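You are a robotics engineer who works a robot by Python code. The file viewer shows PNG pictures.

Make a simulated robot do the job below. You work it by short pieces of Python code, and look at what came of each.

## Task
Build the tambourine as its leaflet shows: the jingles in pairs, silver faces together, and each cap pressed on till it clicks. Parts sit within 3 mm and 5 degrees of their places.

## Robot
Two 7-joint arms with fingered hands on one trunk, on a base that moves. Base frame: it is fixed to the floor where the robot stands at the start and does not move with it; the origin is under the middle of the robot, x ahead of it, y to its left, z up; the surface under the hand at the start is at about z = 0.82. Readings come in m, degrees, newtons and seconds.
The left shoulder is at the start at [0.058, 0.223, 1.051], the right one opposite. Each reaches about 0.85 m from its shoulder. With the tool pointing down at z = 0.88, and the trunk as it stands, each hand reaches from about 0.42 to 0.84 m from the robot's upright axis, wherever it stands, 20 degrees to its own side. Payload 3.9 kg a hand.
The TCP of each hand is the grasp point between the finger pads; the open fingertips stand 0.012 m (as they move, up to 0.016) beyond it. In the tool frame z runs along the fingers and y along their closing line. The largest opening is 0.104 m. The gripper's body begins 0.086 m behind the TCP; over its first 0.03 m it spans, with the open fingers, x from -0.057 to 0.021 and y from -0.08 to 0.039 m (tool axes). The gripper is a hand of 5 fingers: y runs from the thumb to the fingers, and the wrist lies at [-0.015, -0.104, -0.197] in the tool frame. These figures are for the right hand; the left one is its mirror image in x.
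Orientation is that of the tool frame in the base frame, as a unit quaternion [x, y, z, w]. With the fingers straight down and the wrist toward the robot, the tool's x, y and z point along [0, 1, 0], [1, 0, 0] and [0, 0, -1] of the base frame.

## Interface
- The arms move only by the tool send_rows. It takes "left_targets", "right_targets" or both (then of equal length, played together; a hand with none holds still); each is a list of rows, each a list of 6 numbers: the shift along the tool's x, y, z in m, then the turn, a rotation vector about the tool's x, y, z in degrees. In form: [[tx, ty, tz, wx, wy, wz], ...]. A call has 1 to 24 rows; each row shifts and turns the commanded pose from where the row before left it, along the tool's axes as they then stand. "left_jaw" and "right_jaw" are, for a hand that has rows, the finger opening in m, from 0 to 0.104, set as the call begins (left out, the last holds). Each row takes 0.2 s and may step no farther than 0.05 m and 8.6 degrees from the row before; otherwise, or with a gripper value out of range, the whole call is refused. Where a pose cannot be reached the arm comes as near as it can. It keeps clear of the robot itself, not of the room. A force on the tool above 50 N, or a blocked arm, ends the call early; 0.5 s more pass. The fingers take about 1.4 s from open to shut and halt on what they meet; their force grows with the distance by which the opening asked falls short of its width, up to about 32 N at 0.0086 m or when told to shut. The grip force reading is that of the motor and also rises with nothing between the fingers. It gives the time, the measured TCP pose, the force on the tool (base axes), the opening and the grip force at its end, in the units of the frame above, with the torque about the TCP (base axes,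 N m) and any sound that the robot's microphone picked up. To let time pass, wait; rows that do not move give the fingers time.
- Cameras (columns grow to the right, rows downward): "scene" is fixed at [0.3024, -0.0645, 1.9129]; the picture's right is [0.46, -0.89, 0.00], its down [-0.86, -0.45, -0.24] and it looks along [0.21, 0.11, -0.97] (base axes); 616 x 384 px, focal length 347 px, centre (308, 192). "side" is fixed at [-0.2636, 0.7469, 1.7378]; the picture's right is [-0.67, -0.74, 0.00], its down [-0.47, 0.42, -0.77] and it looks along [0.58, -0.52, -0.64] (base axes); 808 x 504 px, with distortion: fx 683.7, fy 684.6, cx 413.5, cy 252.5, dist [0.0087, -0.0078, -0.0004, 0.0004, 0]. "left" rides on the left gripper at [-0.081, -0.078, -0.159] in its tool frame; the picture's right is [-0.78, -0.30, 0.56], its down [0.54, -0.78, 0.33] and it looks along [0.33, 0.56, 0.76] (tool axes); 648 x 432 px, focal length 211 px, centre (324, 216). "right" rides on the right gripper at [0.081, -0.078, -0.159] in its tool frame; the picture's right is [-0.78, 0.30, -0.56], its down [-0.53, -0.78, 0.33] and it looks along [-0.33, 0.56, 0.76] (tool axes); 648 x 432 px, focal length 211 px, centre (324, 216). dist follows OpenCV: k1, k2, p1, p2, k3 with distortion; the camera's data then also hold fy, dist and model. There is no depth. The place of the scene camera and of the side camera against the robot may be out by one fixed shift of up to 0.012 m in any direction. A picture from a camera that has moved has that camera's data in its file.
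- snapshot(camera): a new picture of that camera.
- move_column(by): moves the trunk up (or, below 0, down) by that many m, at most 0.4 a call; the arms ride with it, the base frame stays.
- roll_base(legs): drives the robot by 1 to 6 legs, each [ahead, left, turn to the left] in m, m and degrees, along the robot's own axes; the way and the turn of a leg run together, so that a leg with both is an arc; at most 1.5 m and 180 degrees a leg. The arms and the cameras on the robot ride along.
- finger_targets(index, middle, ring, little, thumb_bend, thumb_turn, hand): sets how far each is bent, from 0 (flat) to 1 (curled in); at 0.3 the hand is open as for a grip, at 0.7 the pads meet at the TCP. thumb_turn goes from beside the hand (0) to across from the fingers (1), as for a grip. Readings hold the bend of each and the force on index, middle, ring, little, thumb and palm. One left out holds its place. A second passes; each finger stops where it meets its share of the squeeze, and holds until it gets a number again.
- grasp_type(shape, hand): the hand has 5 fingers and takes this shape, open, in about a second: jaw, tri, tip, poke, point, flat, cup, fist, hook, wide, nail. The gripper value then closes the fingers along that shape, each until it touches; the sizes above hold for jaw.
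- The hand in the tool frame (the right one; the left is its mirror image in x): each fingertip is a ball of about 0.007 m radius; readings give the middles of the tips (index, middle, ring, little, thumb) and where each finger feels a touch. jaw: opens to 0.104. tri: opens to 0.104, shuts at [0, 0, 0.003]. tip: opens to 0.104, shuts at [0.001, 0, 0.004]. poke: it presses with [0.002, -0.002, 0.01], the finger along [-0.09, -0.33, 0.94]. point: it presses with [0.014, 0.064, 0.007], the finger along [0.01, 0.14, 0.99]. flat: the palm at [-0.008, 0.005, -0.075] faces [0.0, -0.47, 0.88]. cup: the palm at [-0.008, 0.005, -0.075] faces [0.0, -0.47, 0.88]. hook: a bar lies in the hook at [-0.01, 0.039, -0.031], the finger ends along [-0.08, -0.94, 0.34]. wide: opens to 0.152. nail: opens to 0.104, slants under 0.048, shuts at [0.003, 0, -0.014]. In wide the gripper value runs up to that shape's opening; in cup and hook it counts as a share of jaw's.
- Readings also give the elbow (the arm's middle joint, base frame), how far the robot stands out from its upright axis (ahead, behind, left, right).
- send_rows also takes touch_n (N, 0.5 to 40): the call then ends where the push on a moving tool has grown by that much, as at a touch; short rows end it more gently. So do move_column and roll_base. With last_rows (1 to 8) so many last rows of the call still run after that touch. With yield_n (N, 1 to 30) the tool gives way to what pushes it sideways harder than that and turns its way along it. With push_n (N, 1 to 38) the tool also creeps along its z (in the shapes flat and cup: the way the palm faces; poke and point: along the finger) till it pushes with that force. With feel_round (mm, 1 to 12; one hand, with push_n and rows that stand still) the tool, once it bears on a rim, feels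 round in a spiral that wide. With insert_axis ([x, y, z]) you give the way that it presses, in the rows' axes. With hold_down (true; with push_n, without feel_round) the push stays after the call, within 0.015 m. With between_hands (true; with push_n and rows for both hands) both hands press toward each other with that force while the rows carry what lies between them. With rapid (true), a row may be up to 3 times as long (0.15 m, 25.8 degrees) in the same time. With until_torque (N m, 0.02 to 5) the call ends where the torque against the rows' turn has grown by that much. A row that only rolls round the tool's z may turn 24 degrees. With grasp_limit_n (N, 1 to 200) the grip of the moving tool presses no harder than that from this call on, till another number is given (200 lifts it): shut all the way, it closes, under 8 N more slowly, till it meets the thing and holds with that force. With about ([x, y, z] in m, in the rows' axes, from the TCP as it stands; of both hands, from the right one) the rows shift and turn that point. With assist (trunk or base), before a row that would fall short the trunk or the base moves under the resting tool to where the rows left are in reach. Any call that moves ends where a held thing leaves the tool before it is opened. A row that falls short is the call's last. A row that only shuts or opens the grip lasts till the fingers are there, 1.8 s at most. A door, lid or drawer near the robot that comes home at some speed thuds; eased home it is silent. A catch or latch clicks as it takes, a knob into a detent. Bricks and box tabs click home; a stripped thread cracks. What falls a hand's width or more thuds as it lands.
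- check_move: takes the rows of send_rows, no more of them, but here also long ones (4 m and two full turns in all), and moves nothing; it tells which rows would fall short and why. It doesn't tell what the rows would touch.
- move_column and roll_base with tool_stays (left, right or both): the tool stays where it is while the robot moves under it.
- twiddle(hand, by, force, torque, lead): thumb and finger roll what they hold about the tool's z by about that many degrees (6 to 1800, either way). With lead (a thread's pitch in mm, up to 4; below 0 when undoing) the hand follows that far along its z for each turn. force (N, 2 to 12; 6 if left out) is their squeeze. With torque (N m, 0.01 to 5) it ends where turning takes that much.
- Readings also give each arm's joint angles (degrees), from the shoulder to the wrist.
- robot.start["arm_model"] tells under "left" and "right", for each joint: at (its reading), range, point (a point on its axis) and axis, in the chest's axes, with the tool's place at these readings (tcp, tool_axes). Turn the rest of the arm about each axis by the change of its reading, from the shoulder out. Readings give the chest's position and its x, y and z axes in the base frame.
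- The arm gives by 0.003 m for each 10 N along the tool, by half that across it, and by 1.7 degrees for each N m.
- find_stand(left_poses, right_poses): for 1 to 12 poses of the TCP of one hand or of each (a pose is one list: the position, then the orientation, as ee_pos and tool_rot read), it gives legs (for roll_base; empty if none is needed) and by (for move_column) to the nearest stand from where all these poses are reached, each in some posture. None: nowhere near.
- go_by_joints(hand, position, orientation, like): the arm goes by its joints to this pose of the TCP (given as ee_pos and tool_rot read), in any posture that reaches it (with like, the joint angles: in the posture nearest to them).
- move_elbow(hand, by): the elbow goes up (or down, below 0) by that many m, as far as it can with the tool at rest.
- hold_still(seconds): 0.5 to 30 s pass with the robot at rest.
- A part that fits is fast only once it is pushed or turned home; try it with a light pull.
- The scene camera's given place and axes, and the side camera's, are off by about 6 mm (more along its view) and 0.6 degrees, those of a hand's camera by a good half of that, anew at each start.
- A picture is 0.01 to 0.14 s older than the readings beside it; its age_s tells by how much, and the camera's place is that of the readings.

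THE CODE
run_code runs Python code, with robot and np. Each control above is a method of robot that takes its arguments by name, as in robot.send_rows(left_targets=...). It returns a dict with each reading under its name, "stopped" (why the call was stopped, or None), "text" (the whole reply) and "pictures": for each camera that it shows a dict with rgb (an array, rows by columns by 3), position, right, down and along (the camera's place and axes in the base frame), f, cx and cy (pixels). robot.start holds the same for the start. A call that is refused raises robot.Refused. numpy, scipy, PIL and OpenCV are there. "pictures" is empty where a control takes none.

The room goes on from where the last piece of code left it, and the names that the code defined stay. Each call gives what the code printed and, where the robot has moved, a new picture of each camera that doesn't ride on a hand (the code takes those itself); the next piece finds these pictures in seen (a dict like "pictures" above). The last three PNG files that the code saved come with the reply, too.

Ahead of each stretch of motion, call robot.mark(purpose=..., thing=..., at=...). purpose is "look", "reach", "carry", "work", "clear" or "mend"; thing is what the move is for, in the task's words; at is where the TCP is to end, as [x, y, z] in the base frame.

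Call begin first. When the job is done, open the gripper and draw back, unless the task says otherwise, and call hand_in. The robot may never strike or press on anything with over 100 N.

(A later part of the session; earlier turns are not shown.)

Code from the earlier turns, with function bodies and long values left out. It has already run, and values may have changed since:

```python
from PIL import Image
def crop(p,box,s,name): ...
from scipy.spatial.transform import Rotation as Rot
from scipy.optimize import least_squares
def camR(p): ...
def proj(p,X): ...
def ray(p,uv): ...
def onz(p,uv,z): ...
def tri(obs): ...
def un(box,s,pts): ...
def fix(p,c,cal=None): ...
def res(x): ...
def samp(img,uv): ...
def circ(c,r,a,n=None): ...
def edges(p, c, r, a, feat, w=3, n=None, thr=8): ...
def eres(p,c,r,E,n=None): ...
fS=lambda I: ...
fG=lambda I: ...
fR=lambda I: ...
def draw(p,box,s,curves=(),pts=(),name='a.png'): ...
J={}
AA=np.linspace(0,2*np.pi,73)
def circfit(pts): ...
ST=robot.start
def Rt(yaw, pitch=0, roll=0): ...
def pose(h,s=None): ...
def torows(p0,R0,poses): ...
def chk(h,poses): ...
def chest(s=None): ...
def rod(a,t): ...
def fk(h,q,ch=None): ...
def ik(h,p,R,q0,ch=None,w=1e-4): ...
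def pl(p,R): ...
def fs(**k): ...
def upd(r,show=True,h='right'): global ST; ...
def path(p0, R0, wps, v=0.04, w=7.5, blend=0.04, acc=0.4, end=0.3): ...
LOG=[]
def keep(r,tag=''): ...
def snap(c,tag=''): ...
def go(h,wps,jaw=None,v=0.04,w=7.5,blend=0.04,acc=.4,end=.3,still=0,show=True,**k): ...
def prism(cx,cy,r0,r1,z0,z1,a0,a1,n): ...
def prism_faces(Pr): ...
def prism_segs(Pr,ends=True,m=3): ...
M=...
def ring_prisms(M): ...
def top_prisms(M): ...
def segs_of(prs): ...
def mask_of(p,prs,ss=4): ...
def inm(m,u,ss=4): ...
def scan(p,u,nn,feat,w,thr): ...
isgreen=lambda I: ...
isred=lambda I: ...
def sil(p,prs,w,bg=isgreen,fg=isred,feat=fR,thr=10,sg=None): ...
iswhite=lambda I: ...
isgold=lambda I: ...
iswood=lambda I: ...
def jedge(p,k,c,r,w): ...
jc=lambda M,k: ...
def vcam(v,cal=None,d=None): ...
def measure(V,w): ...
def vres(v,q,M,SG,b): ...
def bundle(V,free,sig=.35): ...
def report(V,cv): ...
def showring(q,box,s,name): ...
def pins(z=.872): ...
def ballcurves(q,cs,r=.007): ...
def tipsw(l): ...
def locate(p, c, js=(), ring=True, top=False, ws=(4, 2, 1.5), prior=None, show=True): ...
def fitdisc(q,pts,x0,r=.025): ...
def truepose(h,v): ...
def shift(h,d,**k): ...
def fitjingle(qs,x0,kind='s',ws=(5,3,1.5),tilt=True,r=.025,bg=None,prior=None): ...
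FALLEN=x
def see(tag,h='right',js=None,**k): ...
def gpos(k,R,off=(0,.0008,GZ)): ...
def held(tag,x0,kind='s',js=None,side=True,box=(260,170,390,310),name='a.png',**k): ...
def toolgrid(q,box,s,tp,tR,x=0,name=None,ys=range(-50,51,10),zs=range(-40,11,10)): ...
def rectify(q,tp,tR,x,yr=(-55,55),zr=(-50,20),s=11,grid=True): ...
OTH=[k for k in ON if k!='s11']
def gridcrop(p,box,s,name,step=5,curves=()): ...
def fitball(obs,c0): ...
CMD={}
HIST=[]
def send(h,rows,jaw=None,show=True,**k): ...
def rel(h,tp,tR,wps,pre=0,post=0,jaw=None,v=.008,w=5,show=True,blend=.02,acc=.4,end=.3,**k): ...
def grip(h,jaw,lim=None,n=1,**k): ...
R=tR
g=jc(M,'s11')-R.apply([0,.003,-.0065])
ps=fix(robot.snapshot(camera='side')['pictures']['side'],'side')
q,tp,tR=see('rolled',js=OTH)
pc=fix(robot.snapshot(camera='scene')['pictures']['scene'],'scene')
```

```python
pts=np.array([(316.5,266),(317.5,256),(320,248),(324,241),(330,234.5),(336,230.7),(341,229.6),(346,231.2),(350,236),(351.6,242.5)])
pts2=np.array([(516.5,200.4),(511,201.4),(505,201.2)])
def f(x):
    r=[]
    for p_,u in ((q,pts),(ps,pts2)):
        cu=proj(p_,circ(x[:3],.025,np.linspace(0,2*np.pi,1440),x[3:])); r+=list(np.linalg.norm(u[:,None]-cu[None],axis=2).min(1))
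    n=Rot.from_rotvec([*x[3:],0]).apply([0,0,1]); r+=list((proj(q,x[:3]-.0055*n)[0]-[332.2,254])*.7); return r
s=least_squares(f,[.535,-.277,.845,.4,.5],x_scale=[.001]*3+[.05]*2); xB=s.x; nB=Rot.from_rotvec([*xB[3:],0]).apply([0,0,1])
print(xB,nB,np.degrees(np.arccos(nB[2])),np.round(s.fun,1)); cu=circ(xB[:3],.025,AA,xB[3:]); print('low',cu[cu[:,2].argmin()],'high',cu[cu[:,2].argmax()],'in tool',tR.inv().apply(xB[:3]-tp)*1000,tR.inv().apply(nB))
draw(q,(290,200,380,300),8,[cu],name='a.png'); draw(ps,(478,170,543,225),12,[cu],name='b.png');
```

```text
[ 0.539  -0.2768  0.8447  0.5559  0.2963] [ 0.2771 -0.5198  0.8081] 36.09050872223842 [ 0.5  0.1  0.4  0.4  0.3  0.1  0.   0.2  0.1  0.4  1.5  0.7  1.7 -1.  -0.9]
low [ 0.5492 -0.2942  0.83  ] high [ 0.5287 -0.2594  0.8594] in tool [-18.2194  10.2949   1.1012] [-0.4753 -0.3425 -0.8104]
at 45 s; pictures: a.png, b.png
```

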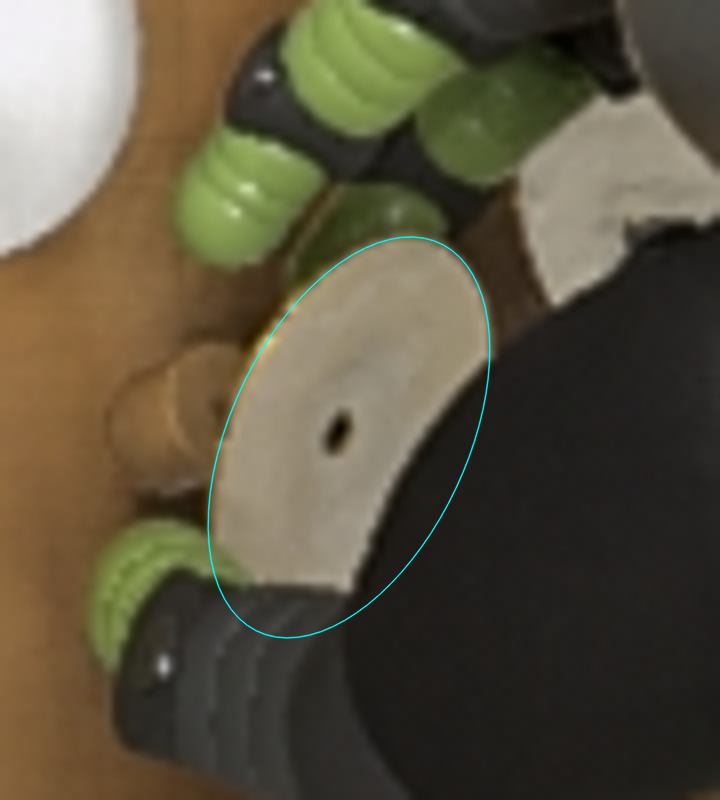

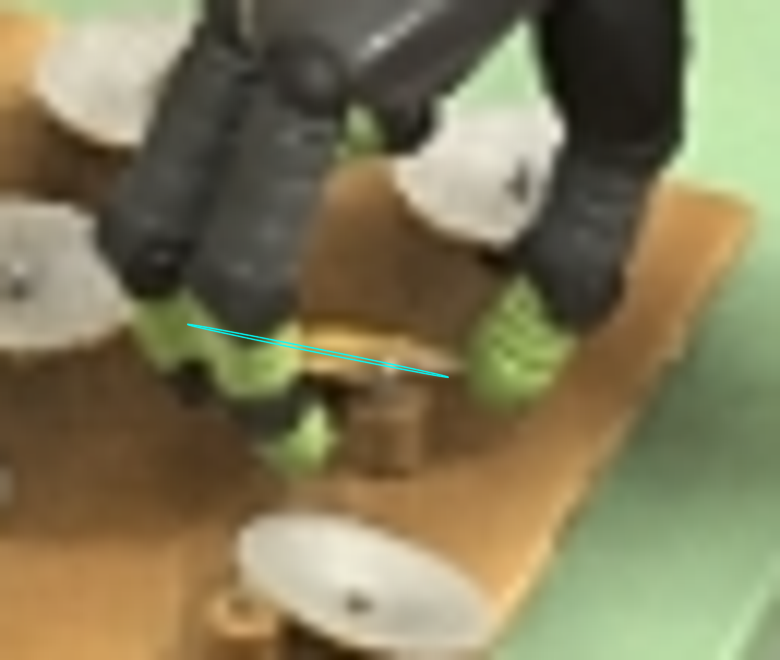

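```python
robot.mark(purpose='mend',thing='silver-up jingle that slid off its peg',at=(tp+[0,0,.03]).tolist())
grip('right',0.062,8,n=3)
q,tp,tR=see('B released',js=OTH); crop(q,(260,170,390,310),7,'b.png')
crop(robot.snapshot(camera='side')['pictures']['side'],(470,165,543,235),12,'c.png')
```

```text
t 46.0 stop None pos [ 0.519  -0.2777  0.8455] F [0.2, 0.0, 0.6] w 0.0608 g 0.1 ff [0.0, 0.0, 0.1, 0.1, 0.0, 0.1] q [62.8, 56.6, -39.2, 95.1, 93.6, -79.2, -35.9]
   read-cmd [ 1.2 -1.  -1.3]
   tips [0.009, 0.0387, 0.0046] [-0.0085, 0.0378, 0.0041] [0.0004, -0.0392, 0.0036] []
locate n 283 rms 0.28 {'ring': 92, 'top': 59, 'g00': 16, 'g10': 33, 's00': 33, 's02': 14, 's12': 36} cam shift [-1.  -0.3  0.2] turn [-0.06  0.04 -0.06]
at 46 s; pictures: scene, side, b.png, c.png
```

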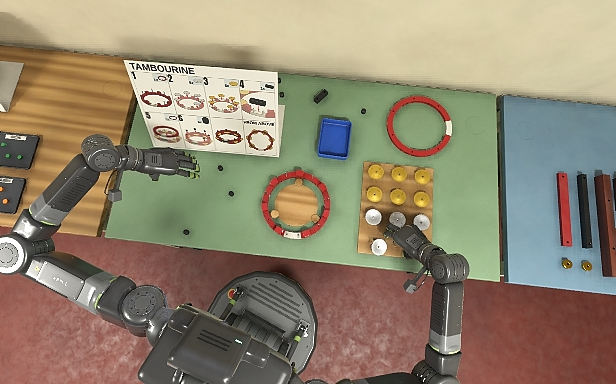

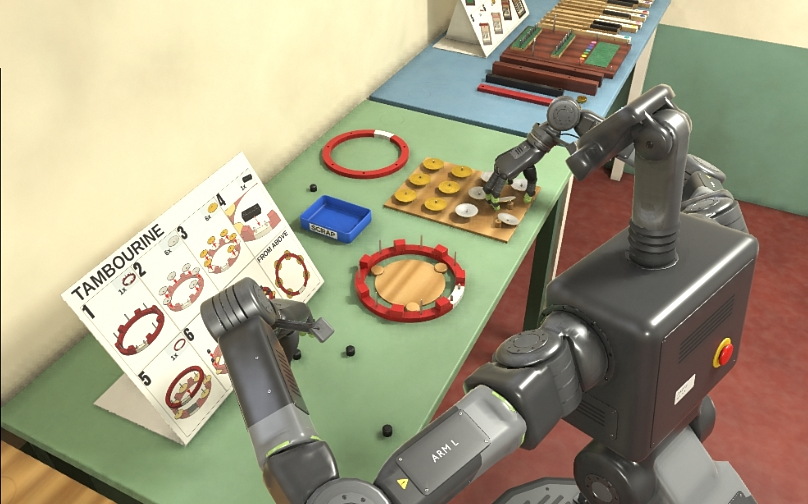

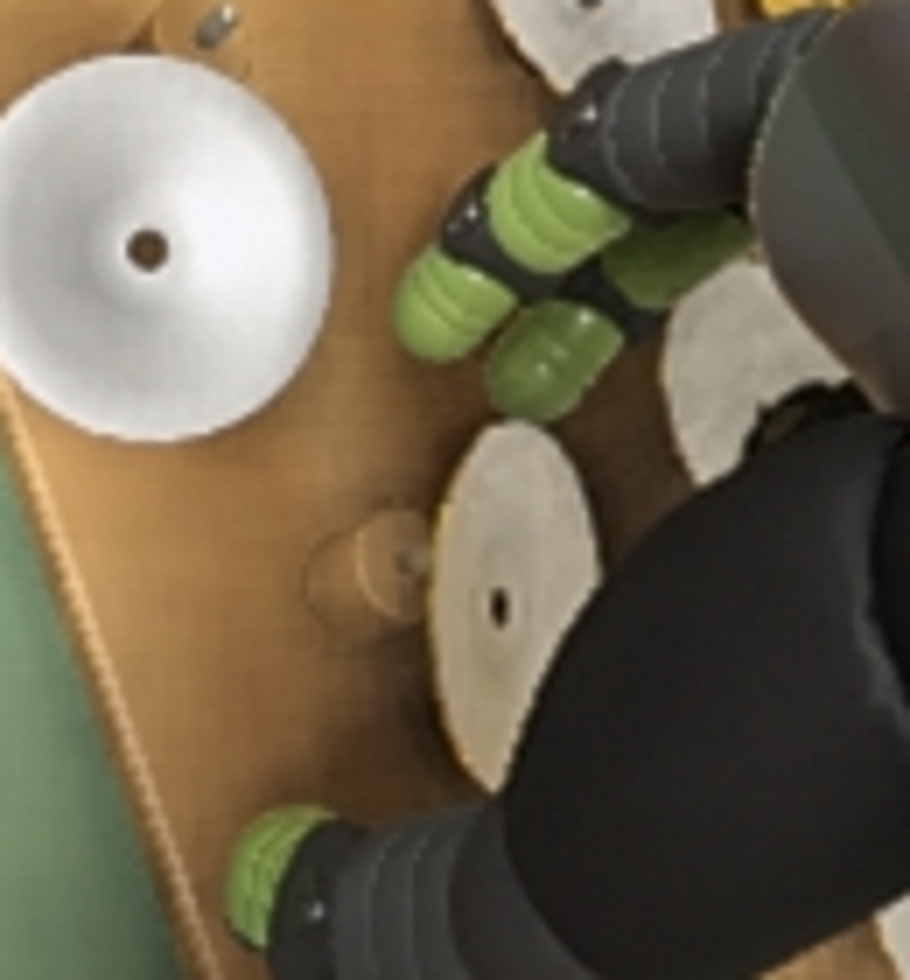

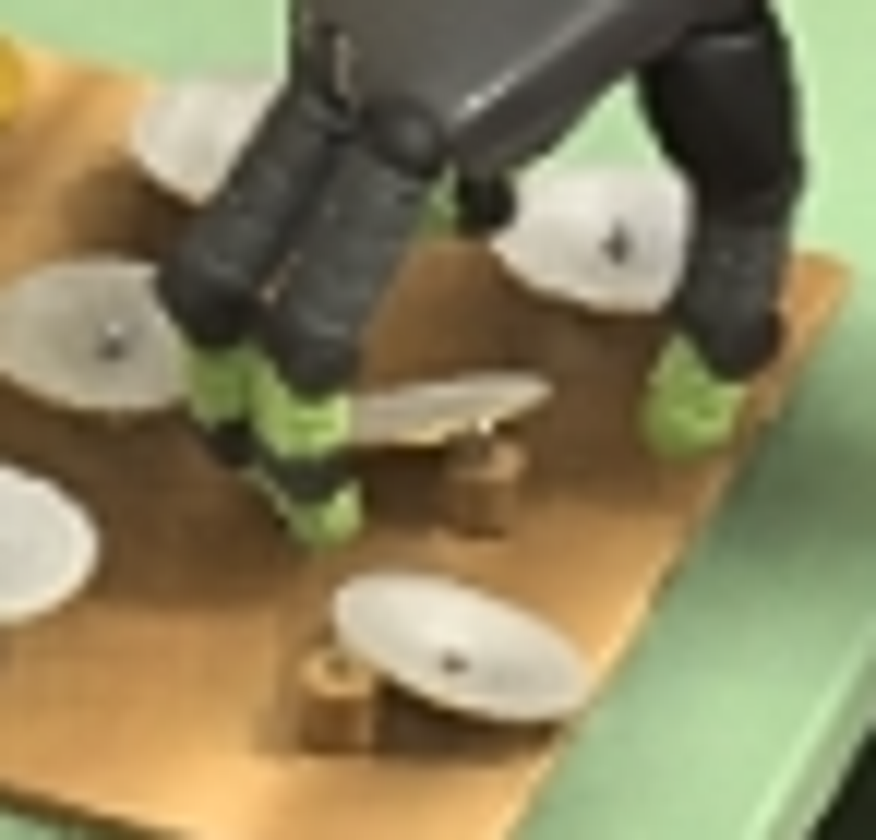

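```python
ON=[k for k in J if k not in('s10','s11')]; OTH=ON
A_=FALLEN.copy(); A_[:2]+=[-.0008,-.0003]
robot.mark(purpose='mend',thing='silver-up jingle lying against its post',at=[float(A_[0]),float(A_[1]),0.845])
rel('right',tp,tR,[(tp+[0,0,.035],tR),(np.r_[A_[:2],.878],Rt(22))],pre=1,jaw=.074,v=.02,w=7,blend=.015)
q,tp,tR=see('over A'); ps=fix(robot.snapshot(camera='side')['pictures']['side'],'side')
A_=fitjingle([q],A_,bg=iswood)
draw(q,(220,170,400,330),6,[circ(A_[:3],.025,AA,A_[3:])],name='a.png'); crop(ps,(470,165,543,235),12,'c.png')
```

```text
t 49.0 stop None pos [ 0.4898 -0.2319  0.8806] F [-0.3, -0.1, -0.6] w 0.073 g 0.1 ff [0.1, 0.1, 0.1, 0.1, 0.0, 0.0] q [65.2, 59.3, -42.7, 120.8, 65.0, -80.2, 28.7]
   read-cmd [1.1 0.  1.5]
locate n 502 rms 0.25 {'ring': 105, 'top': 157, 'g00': 37, 'g01': 37, 'g10': 60, 'g11': 18, 's00': 49, 's01': 26, 's12': 13} cam shift [ 0.3 -0.4  0.5] turn [0.09 0.08 0.04]
jingle [ 0.4886 -0.2335  0.8383] tilt [16.5 -3.8] n [106] rms 0.11 sd [0.5 0.2 0.9] [0.6 0.5]
at 49 s; pictures: scene, side, a.png, c.png
```

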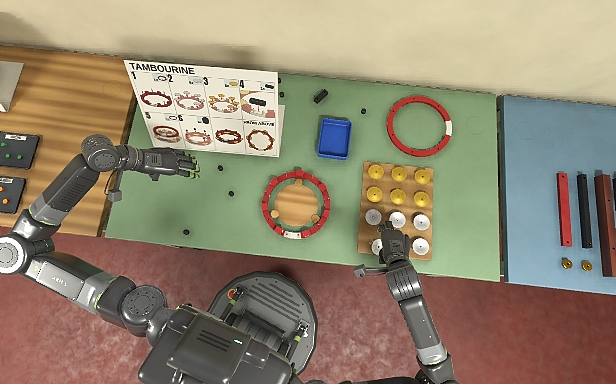

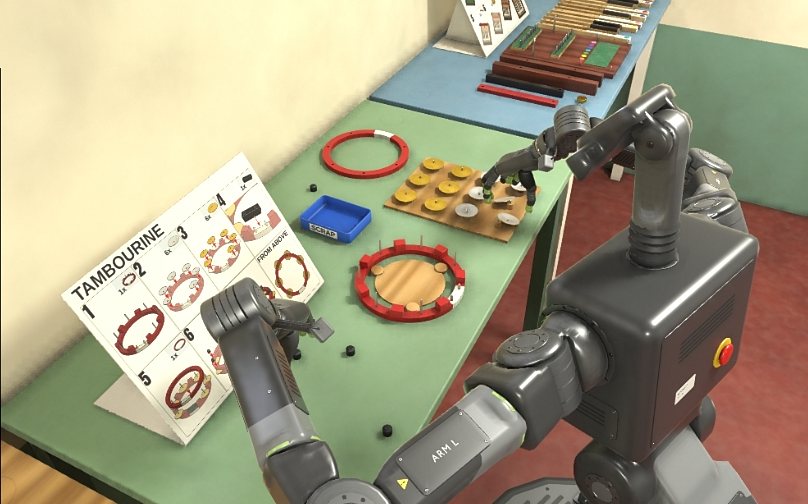

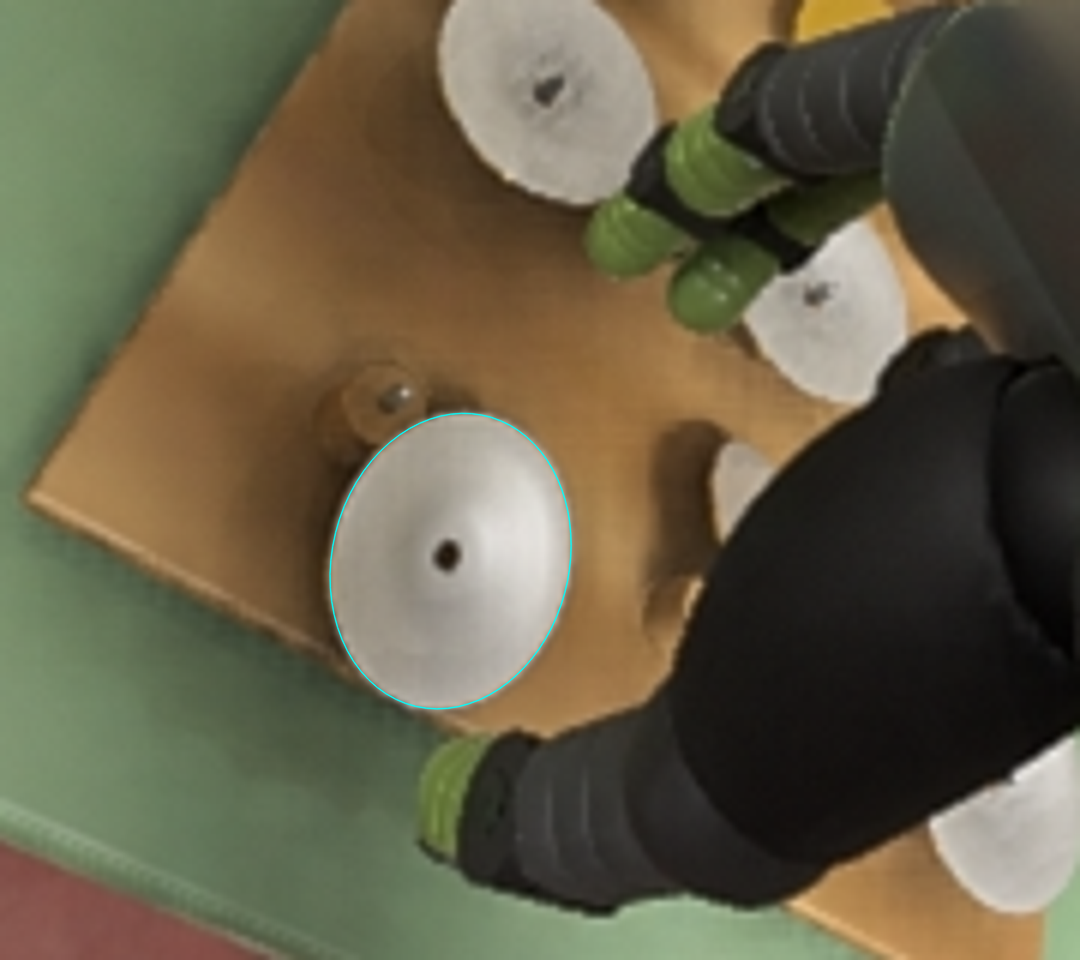

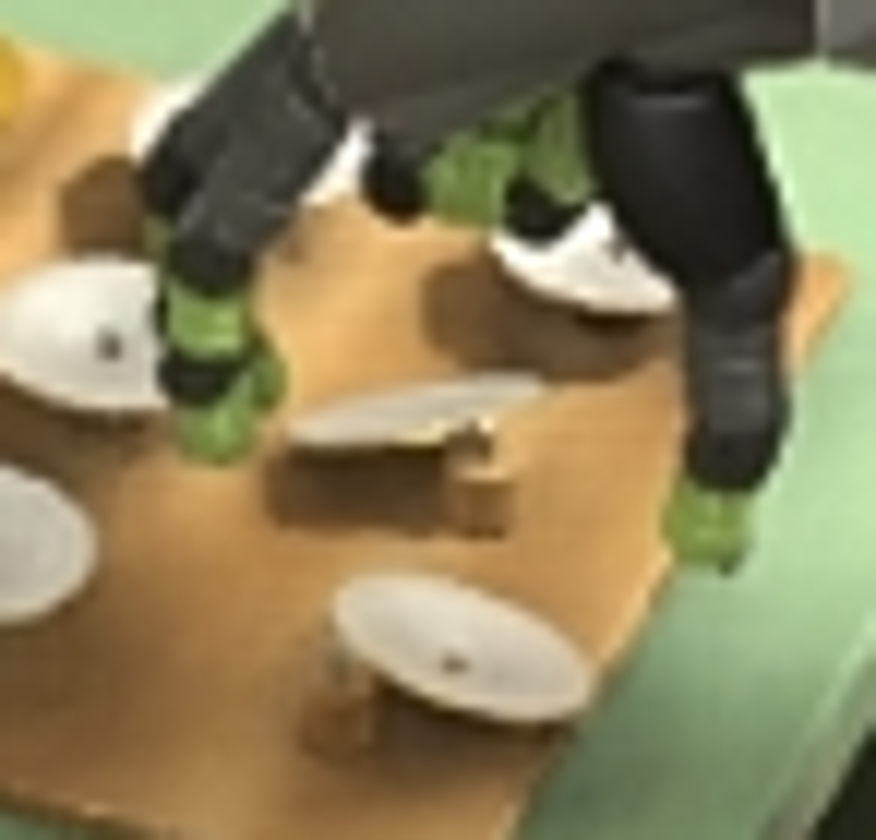

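```python
R=Rt(22); cA=np.array([.4890,-.2335])
rel('right',tp,tR,[(np.r_[cA,.856],R)],pre=3,jaw=.004,v=.01,post=1)
q,tp,tR=see('A above',show=False); print(tp,ST['right_fingertips'])
r=rel('right',tp,tR,[(np.r_[cA,.838],R)],v=.002,touch_n=2.5)
q,tp,tR=see('A touch',show=False); print(tp,ST['right_fingertips'],[(k,r[k]) for k in r if 'touch' in k])
A1=fitjingle([q],A_,bg=iswood)
draw(q,(260,170,390,310),8,[circ(A1[:3],.025,AA,A1[3:])],name='a.png');
```

```text
t 53.4 stop None pos [ 0.4888 -0.234   0.855 ] F [-0.6, 1.0, -0.4] w 0.0038 g 0.1 ff [0.0, 0.0, 0.1, 0.0, 0.0, 0.0] q [61.6, 60.1, -43.5, 121.4, 62.2, -77.0, 29.2]
   read-cmd [ 0.9 -0.6  0.8]
[ 0.4883 -0.2353  0.8552] [[0.0089, 0.0086, 0.0042], [-0.009, 0.0084, 0.0039], [-0.0247, -0.0063, -0.0549], [-0.0353, -0.0084, -0.0621], [-0.0001, -0.01, 0.0028]]
t 54.7 stop stopped in row 4 (right hand): the force on the tool changed by as much as was asked; the commanded pose now lies on the row's line, as far along as the tool got pos [ 0.4887 -0.2326  0.8535] F [0.3, -0.7, -0.7] w 0.0038 g 0.0 ff [0.4, 0.0, 0.1, 0.0, 0.0, 0.0] q [61.3, 60.2, -43.5, 121.5, 62.0, -76.9, 29.3]
   read-cmd [0. 0. 0.]
[ 0.4878 -0.2329  0.8537] [[0.0082, 0.0087, 0.0043], [-0.009, 0.0084, 0.0039], [-0.0247, -0.0063, -0.0549], [-0.0353, -0.0084, -0.0621], [-0.0001, -0.01, 0.0028]] [('right_touch', [[0.013, 0.0098, 0.0116], None, None, None, None])]
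jingle [ 0.4885 -0.2337  0.8383] tilt [16.  -1.4] n [55] rms 0.13 sd [0.6 0.3 1.2] [0.9 1. ]
at 55 s; pictures: scene, side, a.png
```

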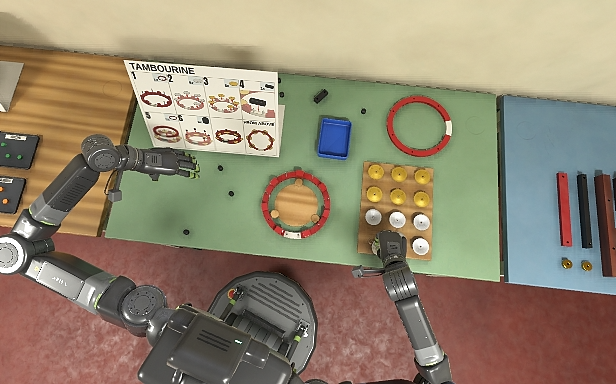

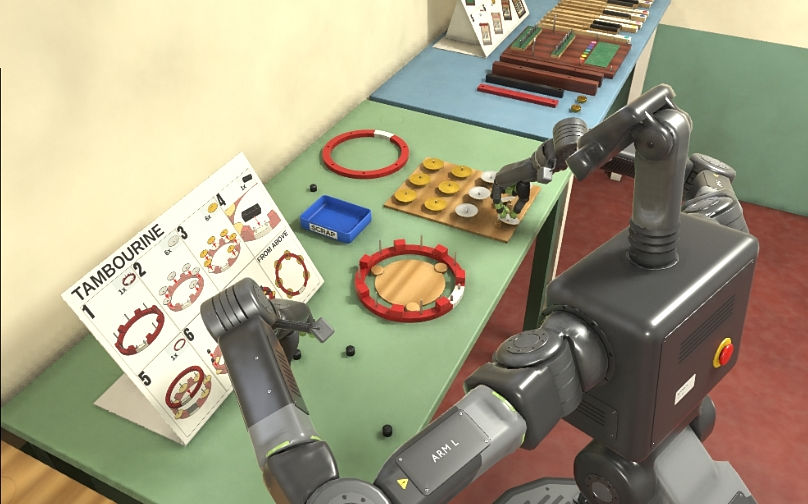

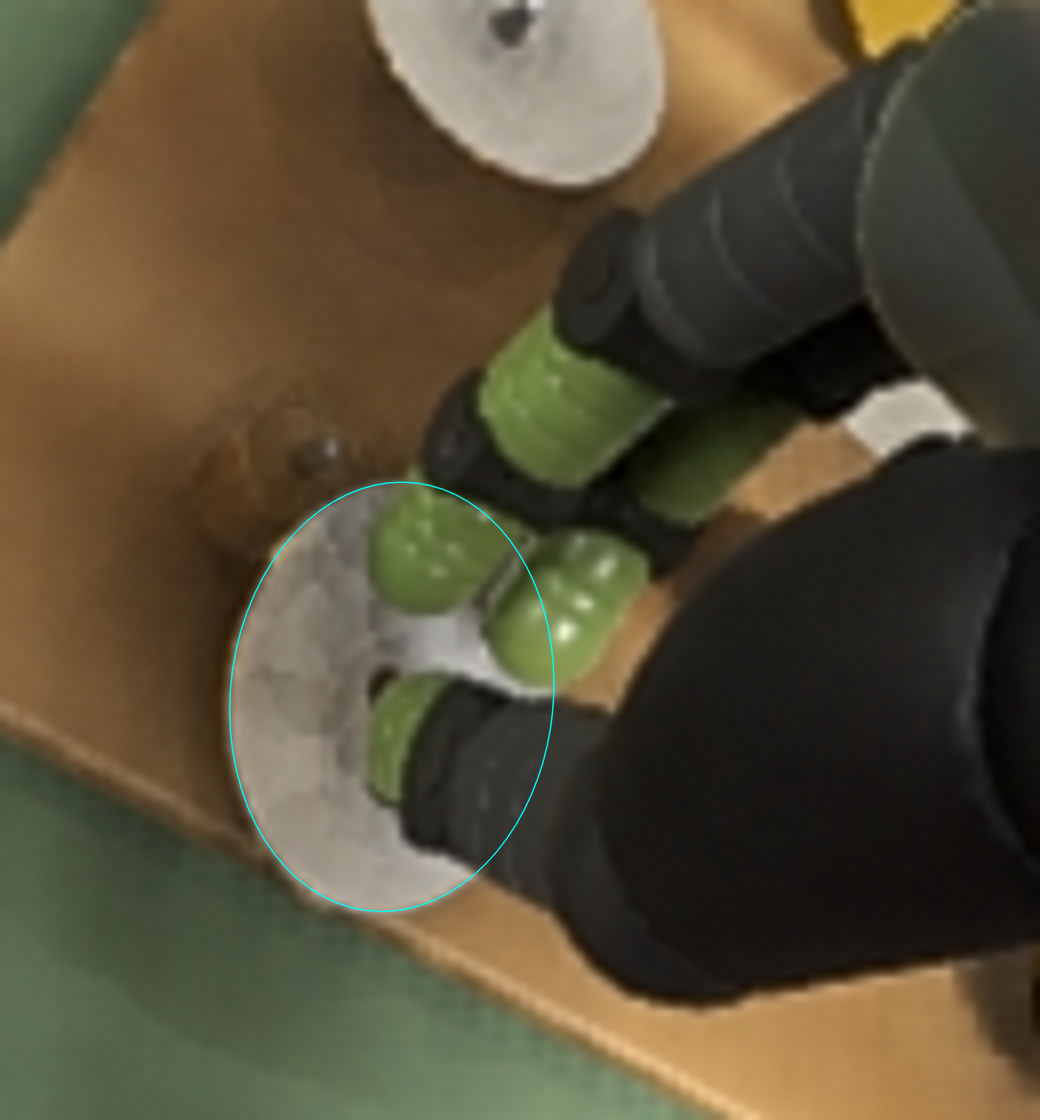

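```python
d=tR.inv().apply([.012*np.cos(np.radians(-78)),.012*np.sin(np.radians(-78)),0])/6
r=send('right',[[0.]*6]*4+[[float(d[0]),float(d[1]),0,0,0,0]]*6+[[0.]*6]*2,push_n=4); print(r['right_mean force'],r.get('right_touch'),r['right_fingertips'])
q,tp,tR=see('A dragged',show=False); print(tp)
A1=fitjingle([q],np.r_[tp[:2],.8376,0,0],bg=iswood)
draw(q,(260,170,390,310),8,[circ(A1[:3],.025,AA,A1[3:])],name='a.png'); crop(robot.snapshot(camera='side')['pictures']['side'],(470,165,543,235),12,'c.png')
```

```text
t 57.4 stop None pos [ 0.4919 -0.2446  0.8452] F [0.7, -0.4, 0.9] w 0.0046 g 0.0 ff [0.7, 0.1, 0.0, 0.1, 0.0, 0.1] q [59.7, 61.8, -43.1, 120.3, 62.6, -74.5, 27.2]
   read-cmd [0. 0. 0.]
[0.07, -0.31, 0.77] [[0.0134, 0.0088, 0.0133], None, None, None, None] [[0.0091, 0.0087, 0.0042], [-0.009, 0.0084, 0.0039], [-0.0247, -0.0063, -0.0549], [-0.0353, -0.0084, -0.0621], [-0.0001, -0.01, 0.0028]]
[ 0.4918 -0.2451  0.8462]
jingle [ 0.4895 -0.234   0.8388] tilt [15.1  2.7] n [43] rms 0.16 sd [3.2 0.4 7.9] [5.3 3.6]
at 57 s; pictures: scene, side, a.png, c.png
```

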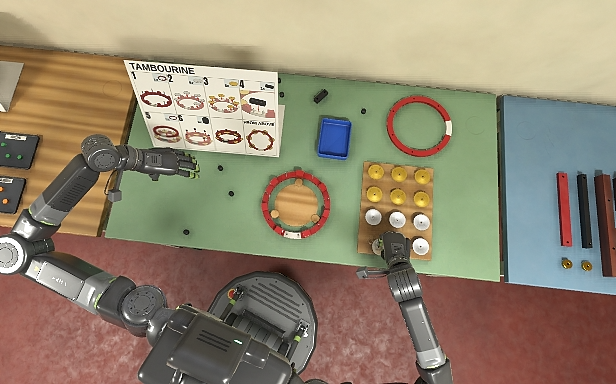

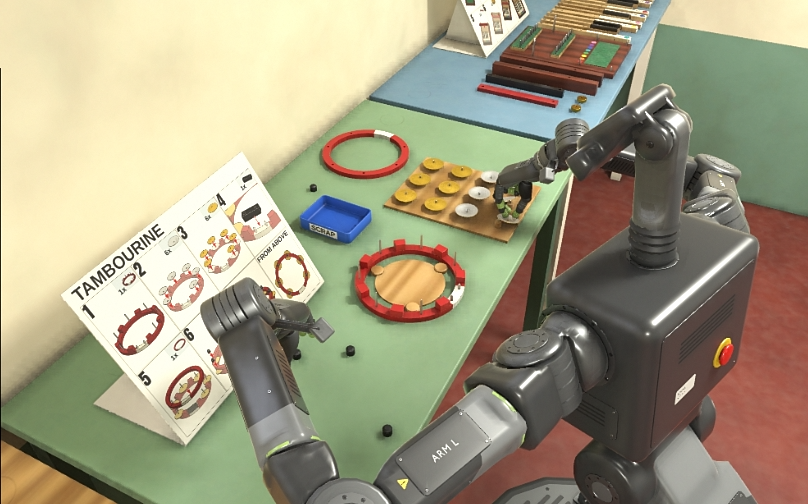

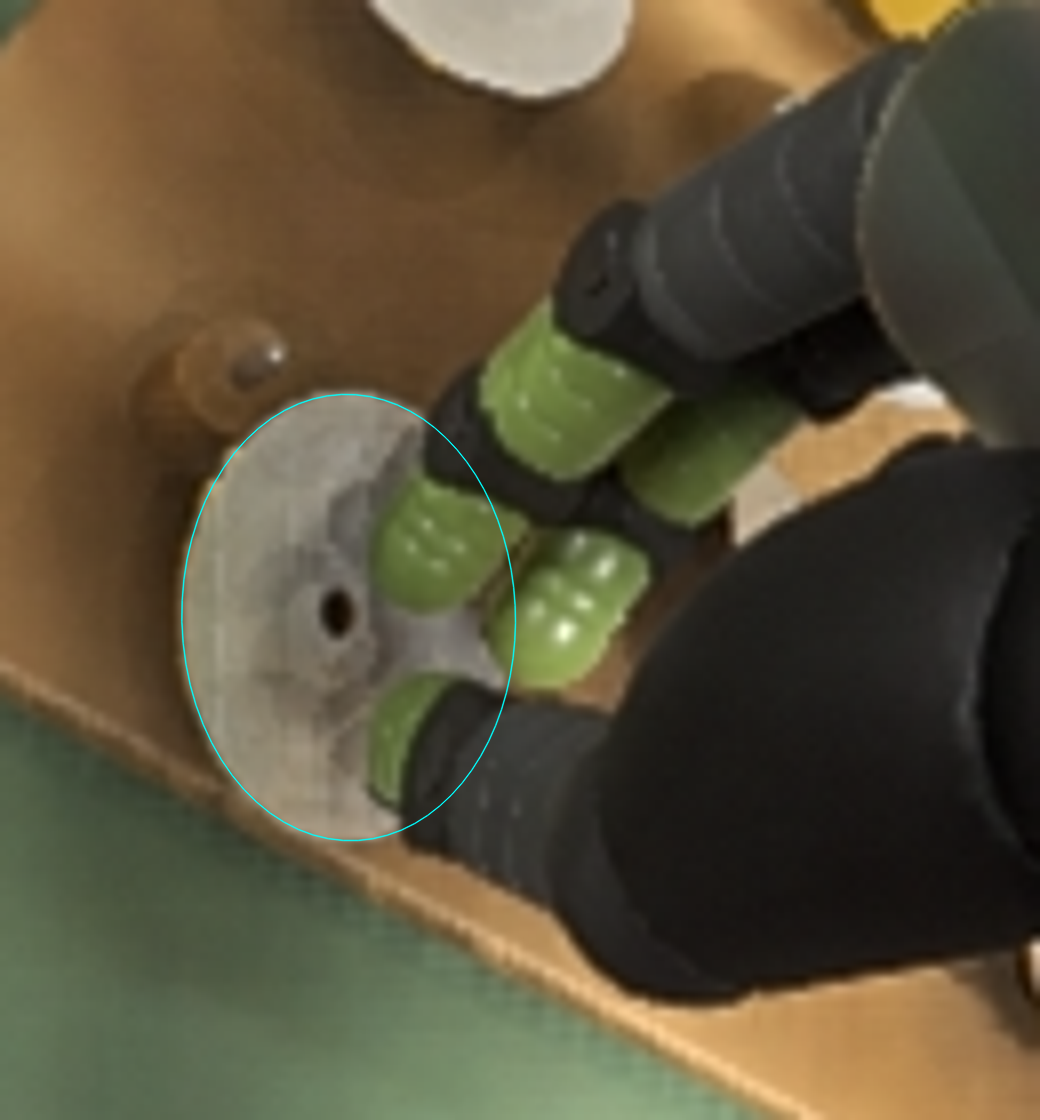

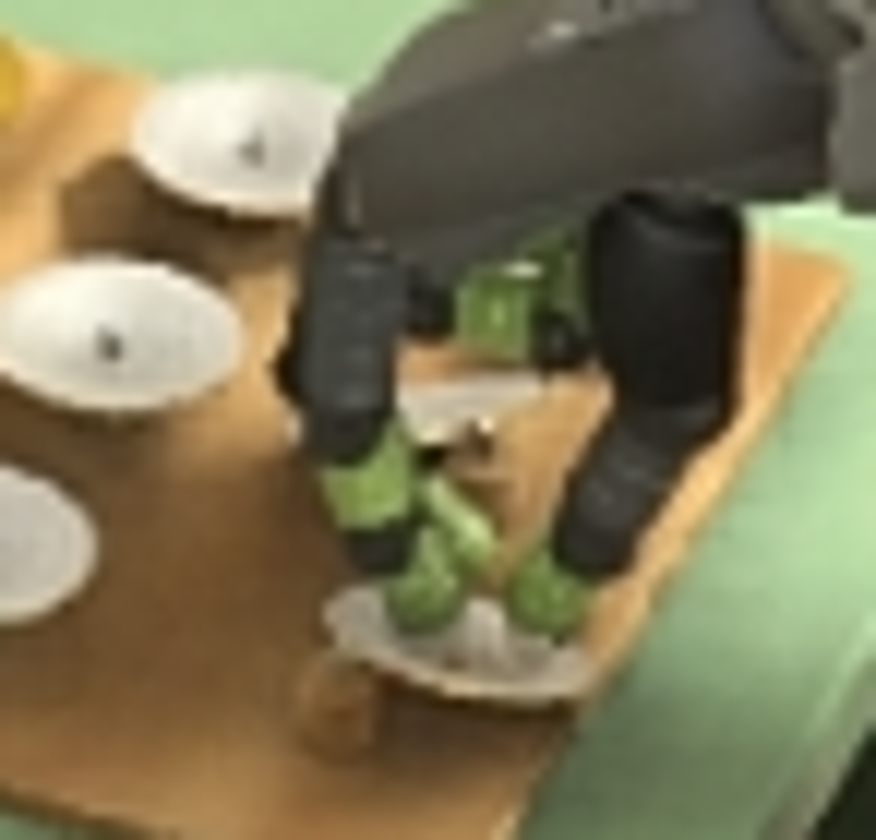

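```python
print([(i,l['tag'],round(l['tips'][0][1],4)) for i,l in enumerate(LOG) if l['c']=='right'])
def lookalong(l,xp,center,half=(26,34),s=7):
    # view centred on a tool point, with the plane x=xp marked by a 10 mm grid
    q=fix(l['p'],l['c']); p,R=l['pose']; u=proj(q,p+R.apply(np.array(center)*.001))[0]
    box=tuple(int(v) for v in (u[0]-half[0],u[1]-half[1],u[0]+half[0]+8,u[1]+half[1]-8))
    t=l['tips'][0 if xp else 4]*1000
    cu=[p+R.apply(np.array([t,t+[0,np.sin(a)*np.sign(t[1]),-np.cos(a)]*np.array(28)])*.001) for a in np.radians([0,20,40,60])]
    return draw(q,box,s,cu,name=None)
sel=[next(l for l in LOG if l['tag']==t) for t in ('hover s10','over A','at s11 4','grip s11 2','rolled','A above')]
ims=[lookalong(l,9,l['tips'][0]*1000) for l in sel]; ims=[i[:415,:415] for i in ims]
Image.fromarray(np.vstack([np.hstack(ims[:3]),np.hstack(ims[3:])])).save('a.png')
ims=[lookalong(l,0,l['tips'][4]*1000,half=(26,34)) for l in sel]; ims=[i[:415,:415] for i in ims]
Image.fromarray(np.vstack([np.hstack(ims[:3]),np.hstack(ims[3:])])).save('b.png')
```

```text
[(1, 'start', np.float64(0.058)), (3, 'hover s10', np.float64(0.0573)), (4, 'pre s10', np.float64(0.0388)), (6, 'at s10', np.float64(0.0388)), (7, 'grip s10', np.float64(0.0215)), (8, 'reopen s10', np.float64(0.0377)), (9, 'reopen2', np.float64(0.0377)), (11, 'above cocked', np.float64(0.0097)), (12, 'pressing', np.float64(0.0131)), (13, 'fallen', np.float64(0.0131)), (14, 'touch tray', np.float64(0.0131)), (15, 'pre s11', np.float64(0.0355)), (16, 'at s11', np.float64(0.0355)), (17, 'grip s11', np.float64(0.0284)), (18, 'grip s11 b', np.float64(0.0284)), (19, 'at s11 2', np.float64(0.0365)), (20, 'grip s11 2', np.float64(0.0284)), (21, 'at s11 3', np.float64(0.0339)), (22, 'grip s11 3', np.float64(0.0266)), (23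, 'at s11 4', np.float64(0.0347)), (24, 'at s11 5', np.float64(0.0347)), (25, 'grip s11 5', np.float64(0.023)), (26, 'rolled', np.float64(0.023)), (27, 'B released', np.float64(0.0387)), (28, 'over A', np.float64(0.0443)), (29, 'A above', np.float64(0.0086)), (30, 'A touch', np.float64(0.0087)), (31, 'A dragged', np.float64(0.0087))]
at 57 s; pictures: a.png, b.png
```

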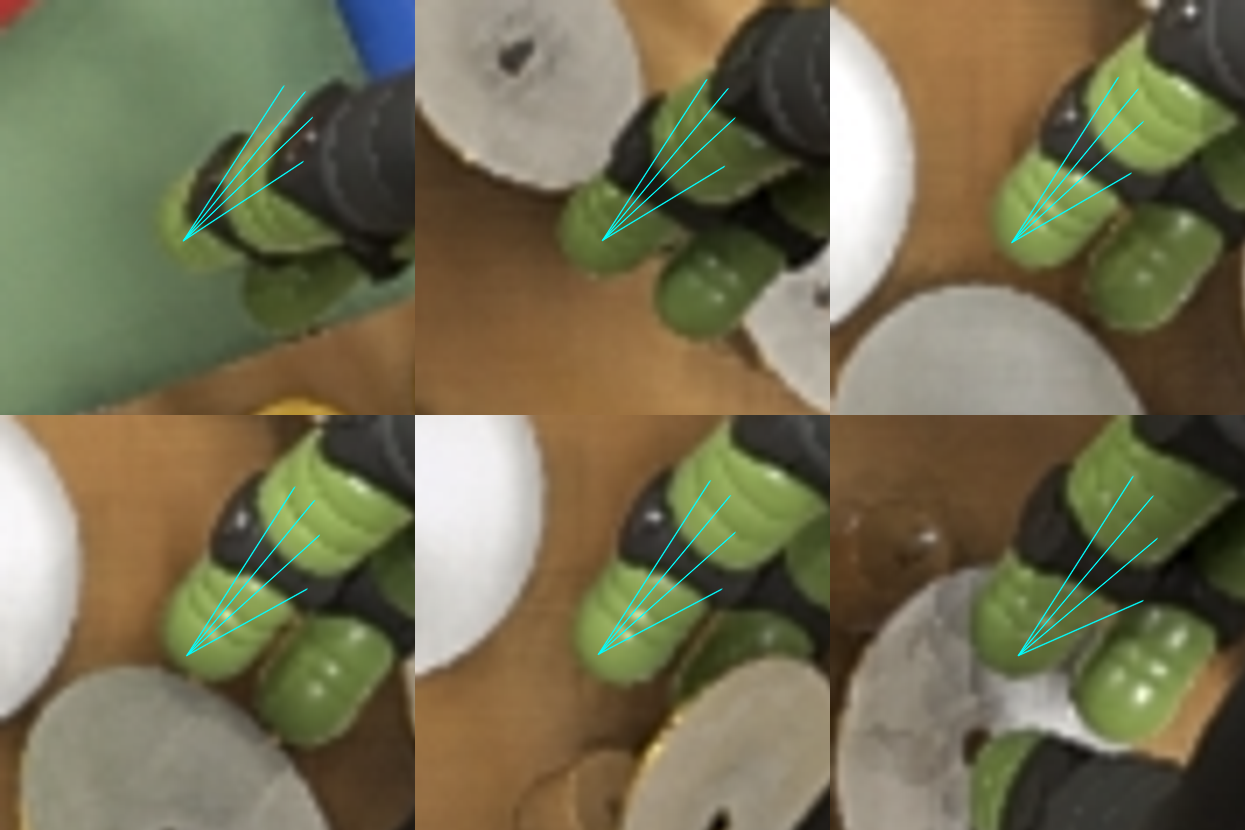

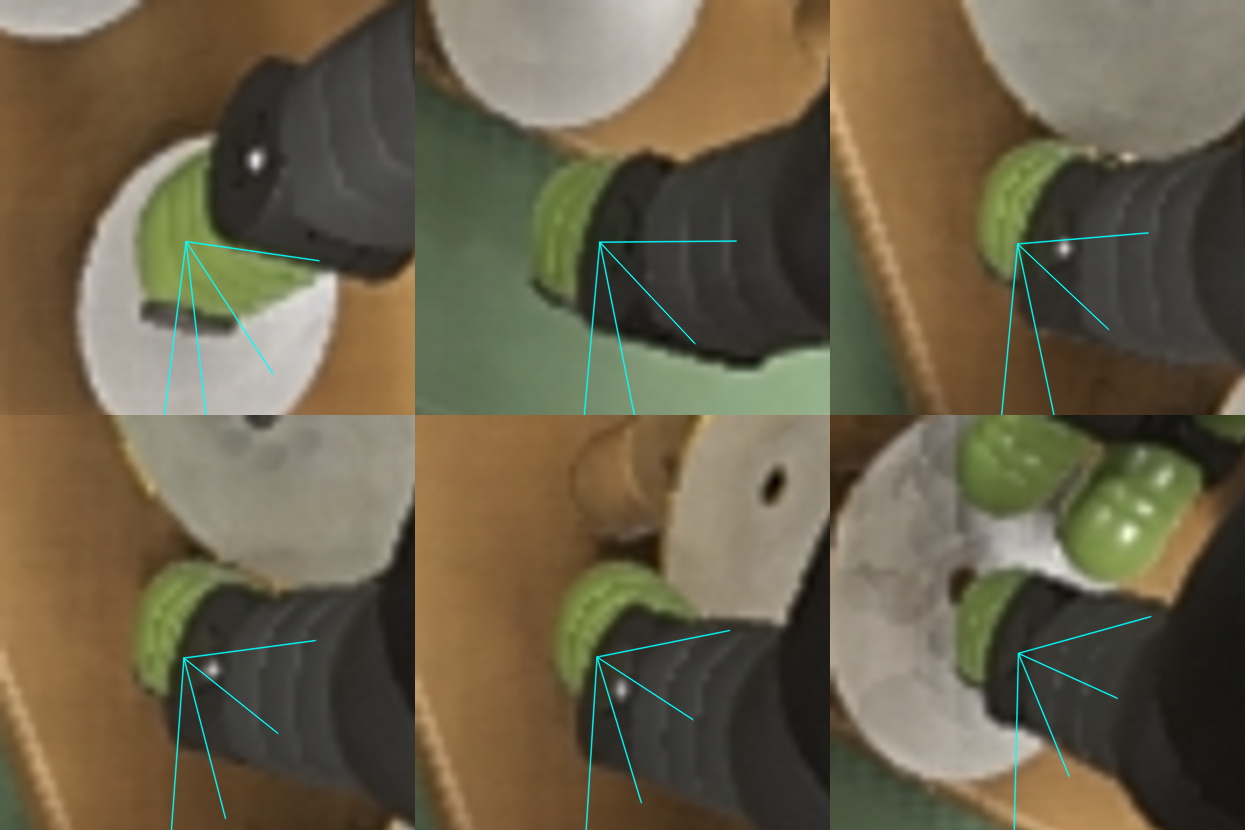

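```python
robot.mark(purpose='reach',thing='silver-up jingle lying against its post',at=[0.4886,-0.2335,0.842])
rel('right',tp,tR,[(tp+[0,0,.02],tR),(np.array([.4886,-.2335,.885]),Rt(0))],v=.015,blend=.01)
r=upd(robot.grasp_type(shape='nail',hand='right')); print(r['right_fingertips'],r['right_bend'])
pa=snap('right','nail open')
grip('right',0.050,n=2); print(ST['right_fingertips'],ST['right_bend'])
q,tp,tR=see('nail 50')
ps=fix(robot.snapshot(camera='side')['pictures']['side'],'side'); u=proj(ps,tp)[0].astype(int)
gridcrop(q,(270,170,390,310),8,'a.png',10); gridcrop(ps,(u[0]-35,u[1]-35,u[0]+35,u[1]+20),16,'b.png')
print(tR.inv().apply(ps['position']-tp))
```

```text
t 59.5 stop None pos [ 0.4876 -0.2337  0.8829] F [0.3, -0.1, -0.1] w 0.0046 g 0.0 ff [0.0, 0.0, 0.0, 0.0, 0.0, 0.0] q [67.0, 54.9, -44.3, 125.1, 52.7, -94.2, 53.1]
   read-cmd [-1.1 -0.8 -1.1]
t 60.4 stop None pos [ 0.4878 -0.2338  0.8826] F [0.6, 0.3, -0.4] w 0.0942 g 0.1 ff [0.1, 0.0, 0.0, 0.1, 0.1, 0.0] q [67.0, 54.9, -44.3, 125.0, 52.7, -94.2, 53.0]
[[0.0022, 0.0533, 0.0041], [-0.0085, -0.0054, -0.0436], [-0.0247, -0.0063, -0.0549], [-0.0353, -0.0084, -0.0621], [0.0013, -0.0557, 0.0021]] [0.33, 0.92, 0.95, 0.96, 0.34, 0.98]
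t 62.0 stop None pos [ 0.4878 -0.2339  0.8827] F [-0.3, -0.1, -0.1] w 0.0439 g 0.1 ff [0.0, 0.0, 0.1, 0.1, 0.1, 0.0] q [67.0, 54.9, -44.3, 125.0, 52.7, -94.1, 53.0]
   read-cmd [-0.9 -1.  -1.3]
   tips [0.0015, 0.0267, -0.0115] [-0.0091, -0.0041, -0.05] [0.0, -0.0286, -0.0124] []
[[0.0015, 0.0267, -0.0115], [-0.0091, -0.0041, -0.05], [-0.0248, -0.0074, -0.0584], [-0.0368, -0.007, -0.0636], [0.0, -0.0286, -0.0124]] [0.64, 0.95, 0.97, 0.98, 0.38, 1.0]
locate n 591 rms 0.21 {'ring': 80, 'top': 158, 'g00': 39, 'g01': 40, 'g02': 29, 'g10': 60, 'g11': 60, 'g12': 29, 's00': 60, 's01': 36} cam shift [ 0.1 -1.4  0.2] turn [-0.    0.01 -0.08]
[ 0.9745 -0.7412 -0.8599]
at 62 s; pictures: scene, side, a.png, b.png
```

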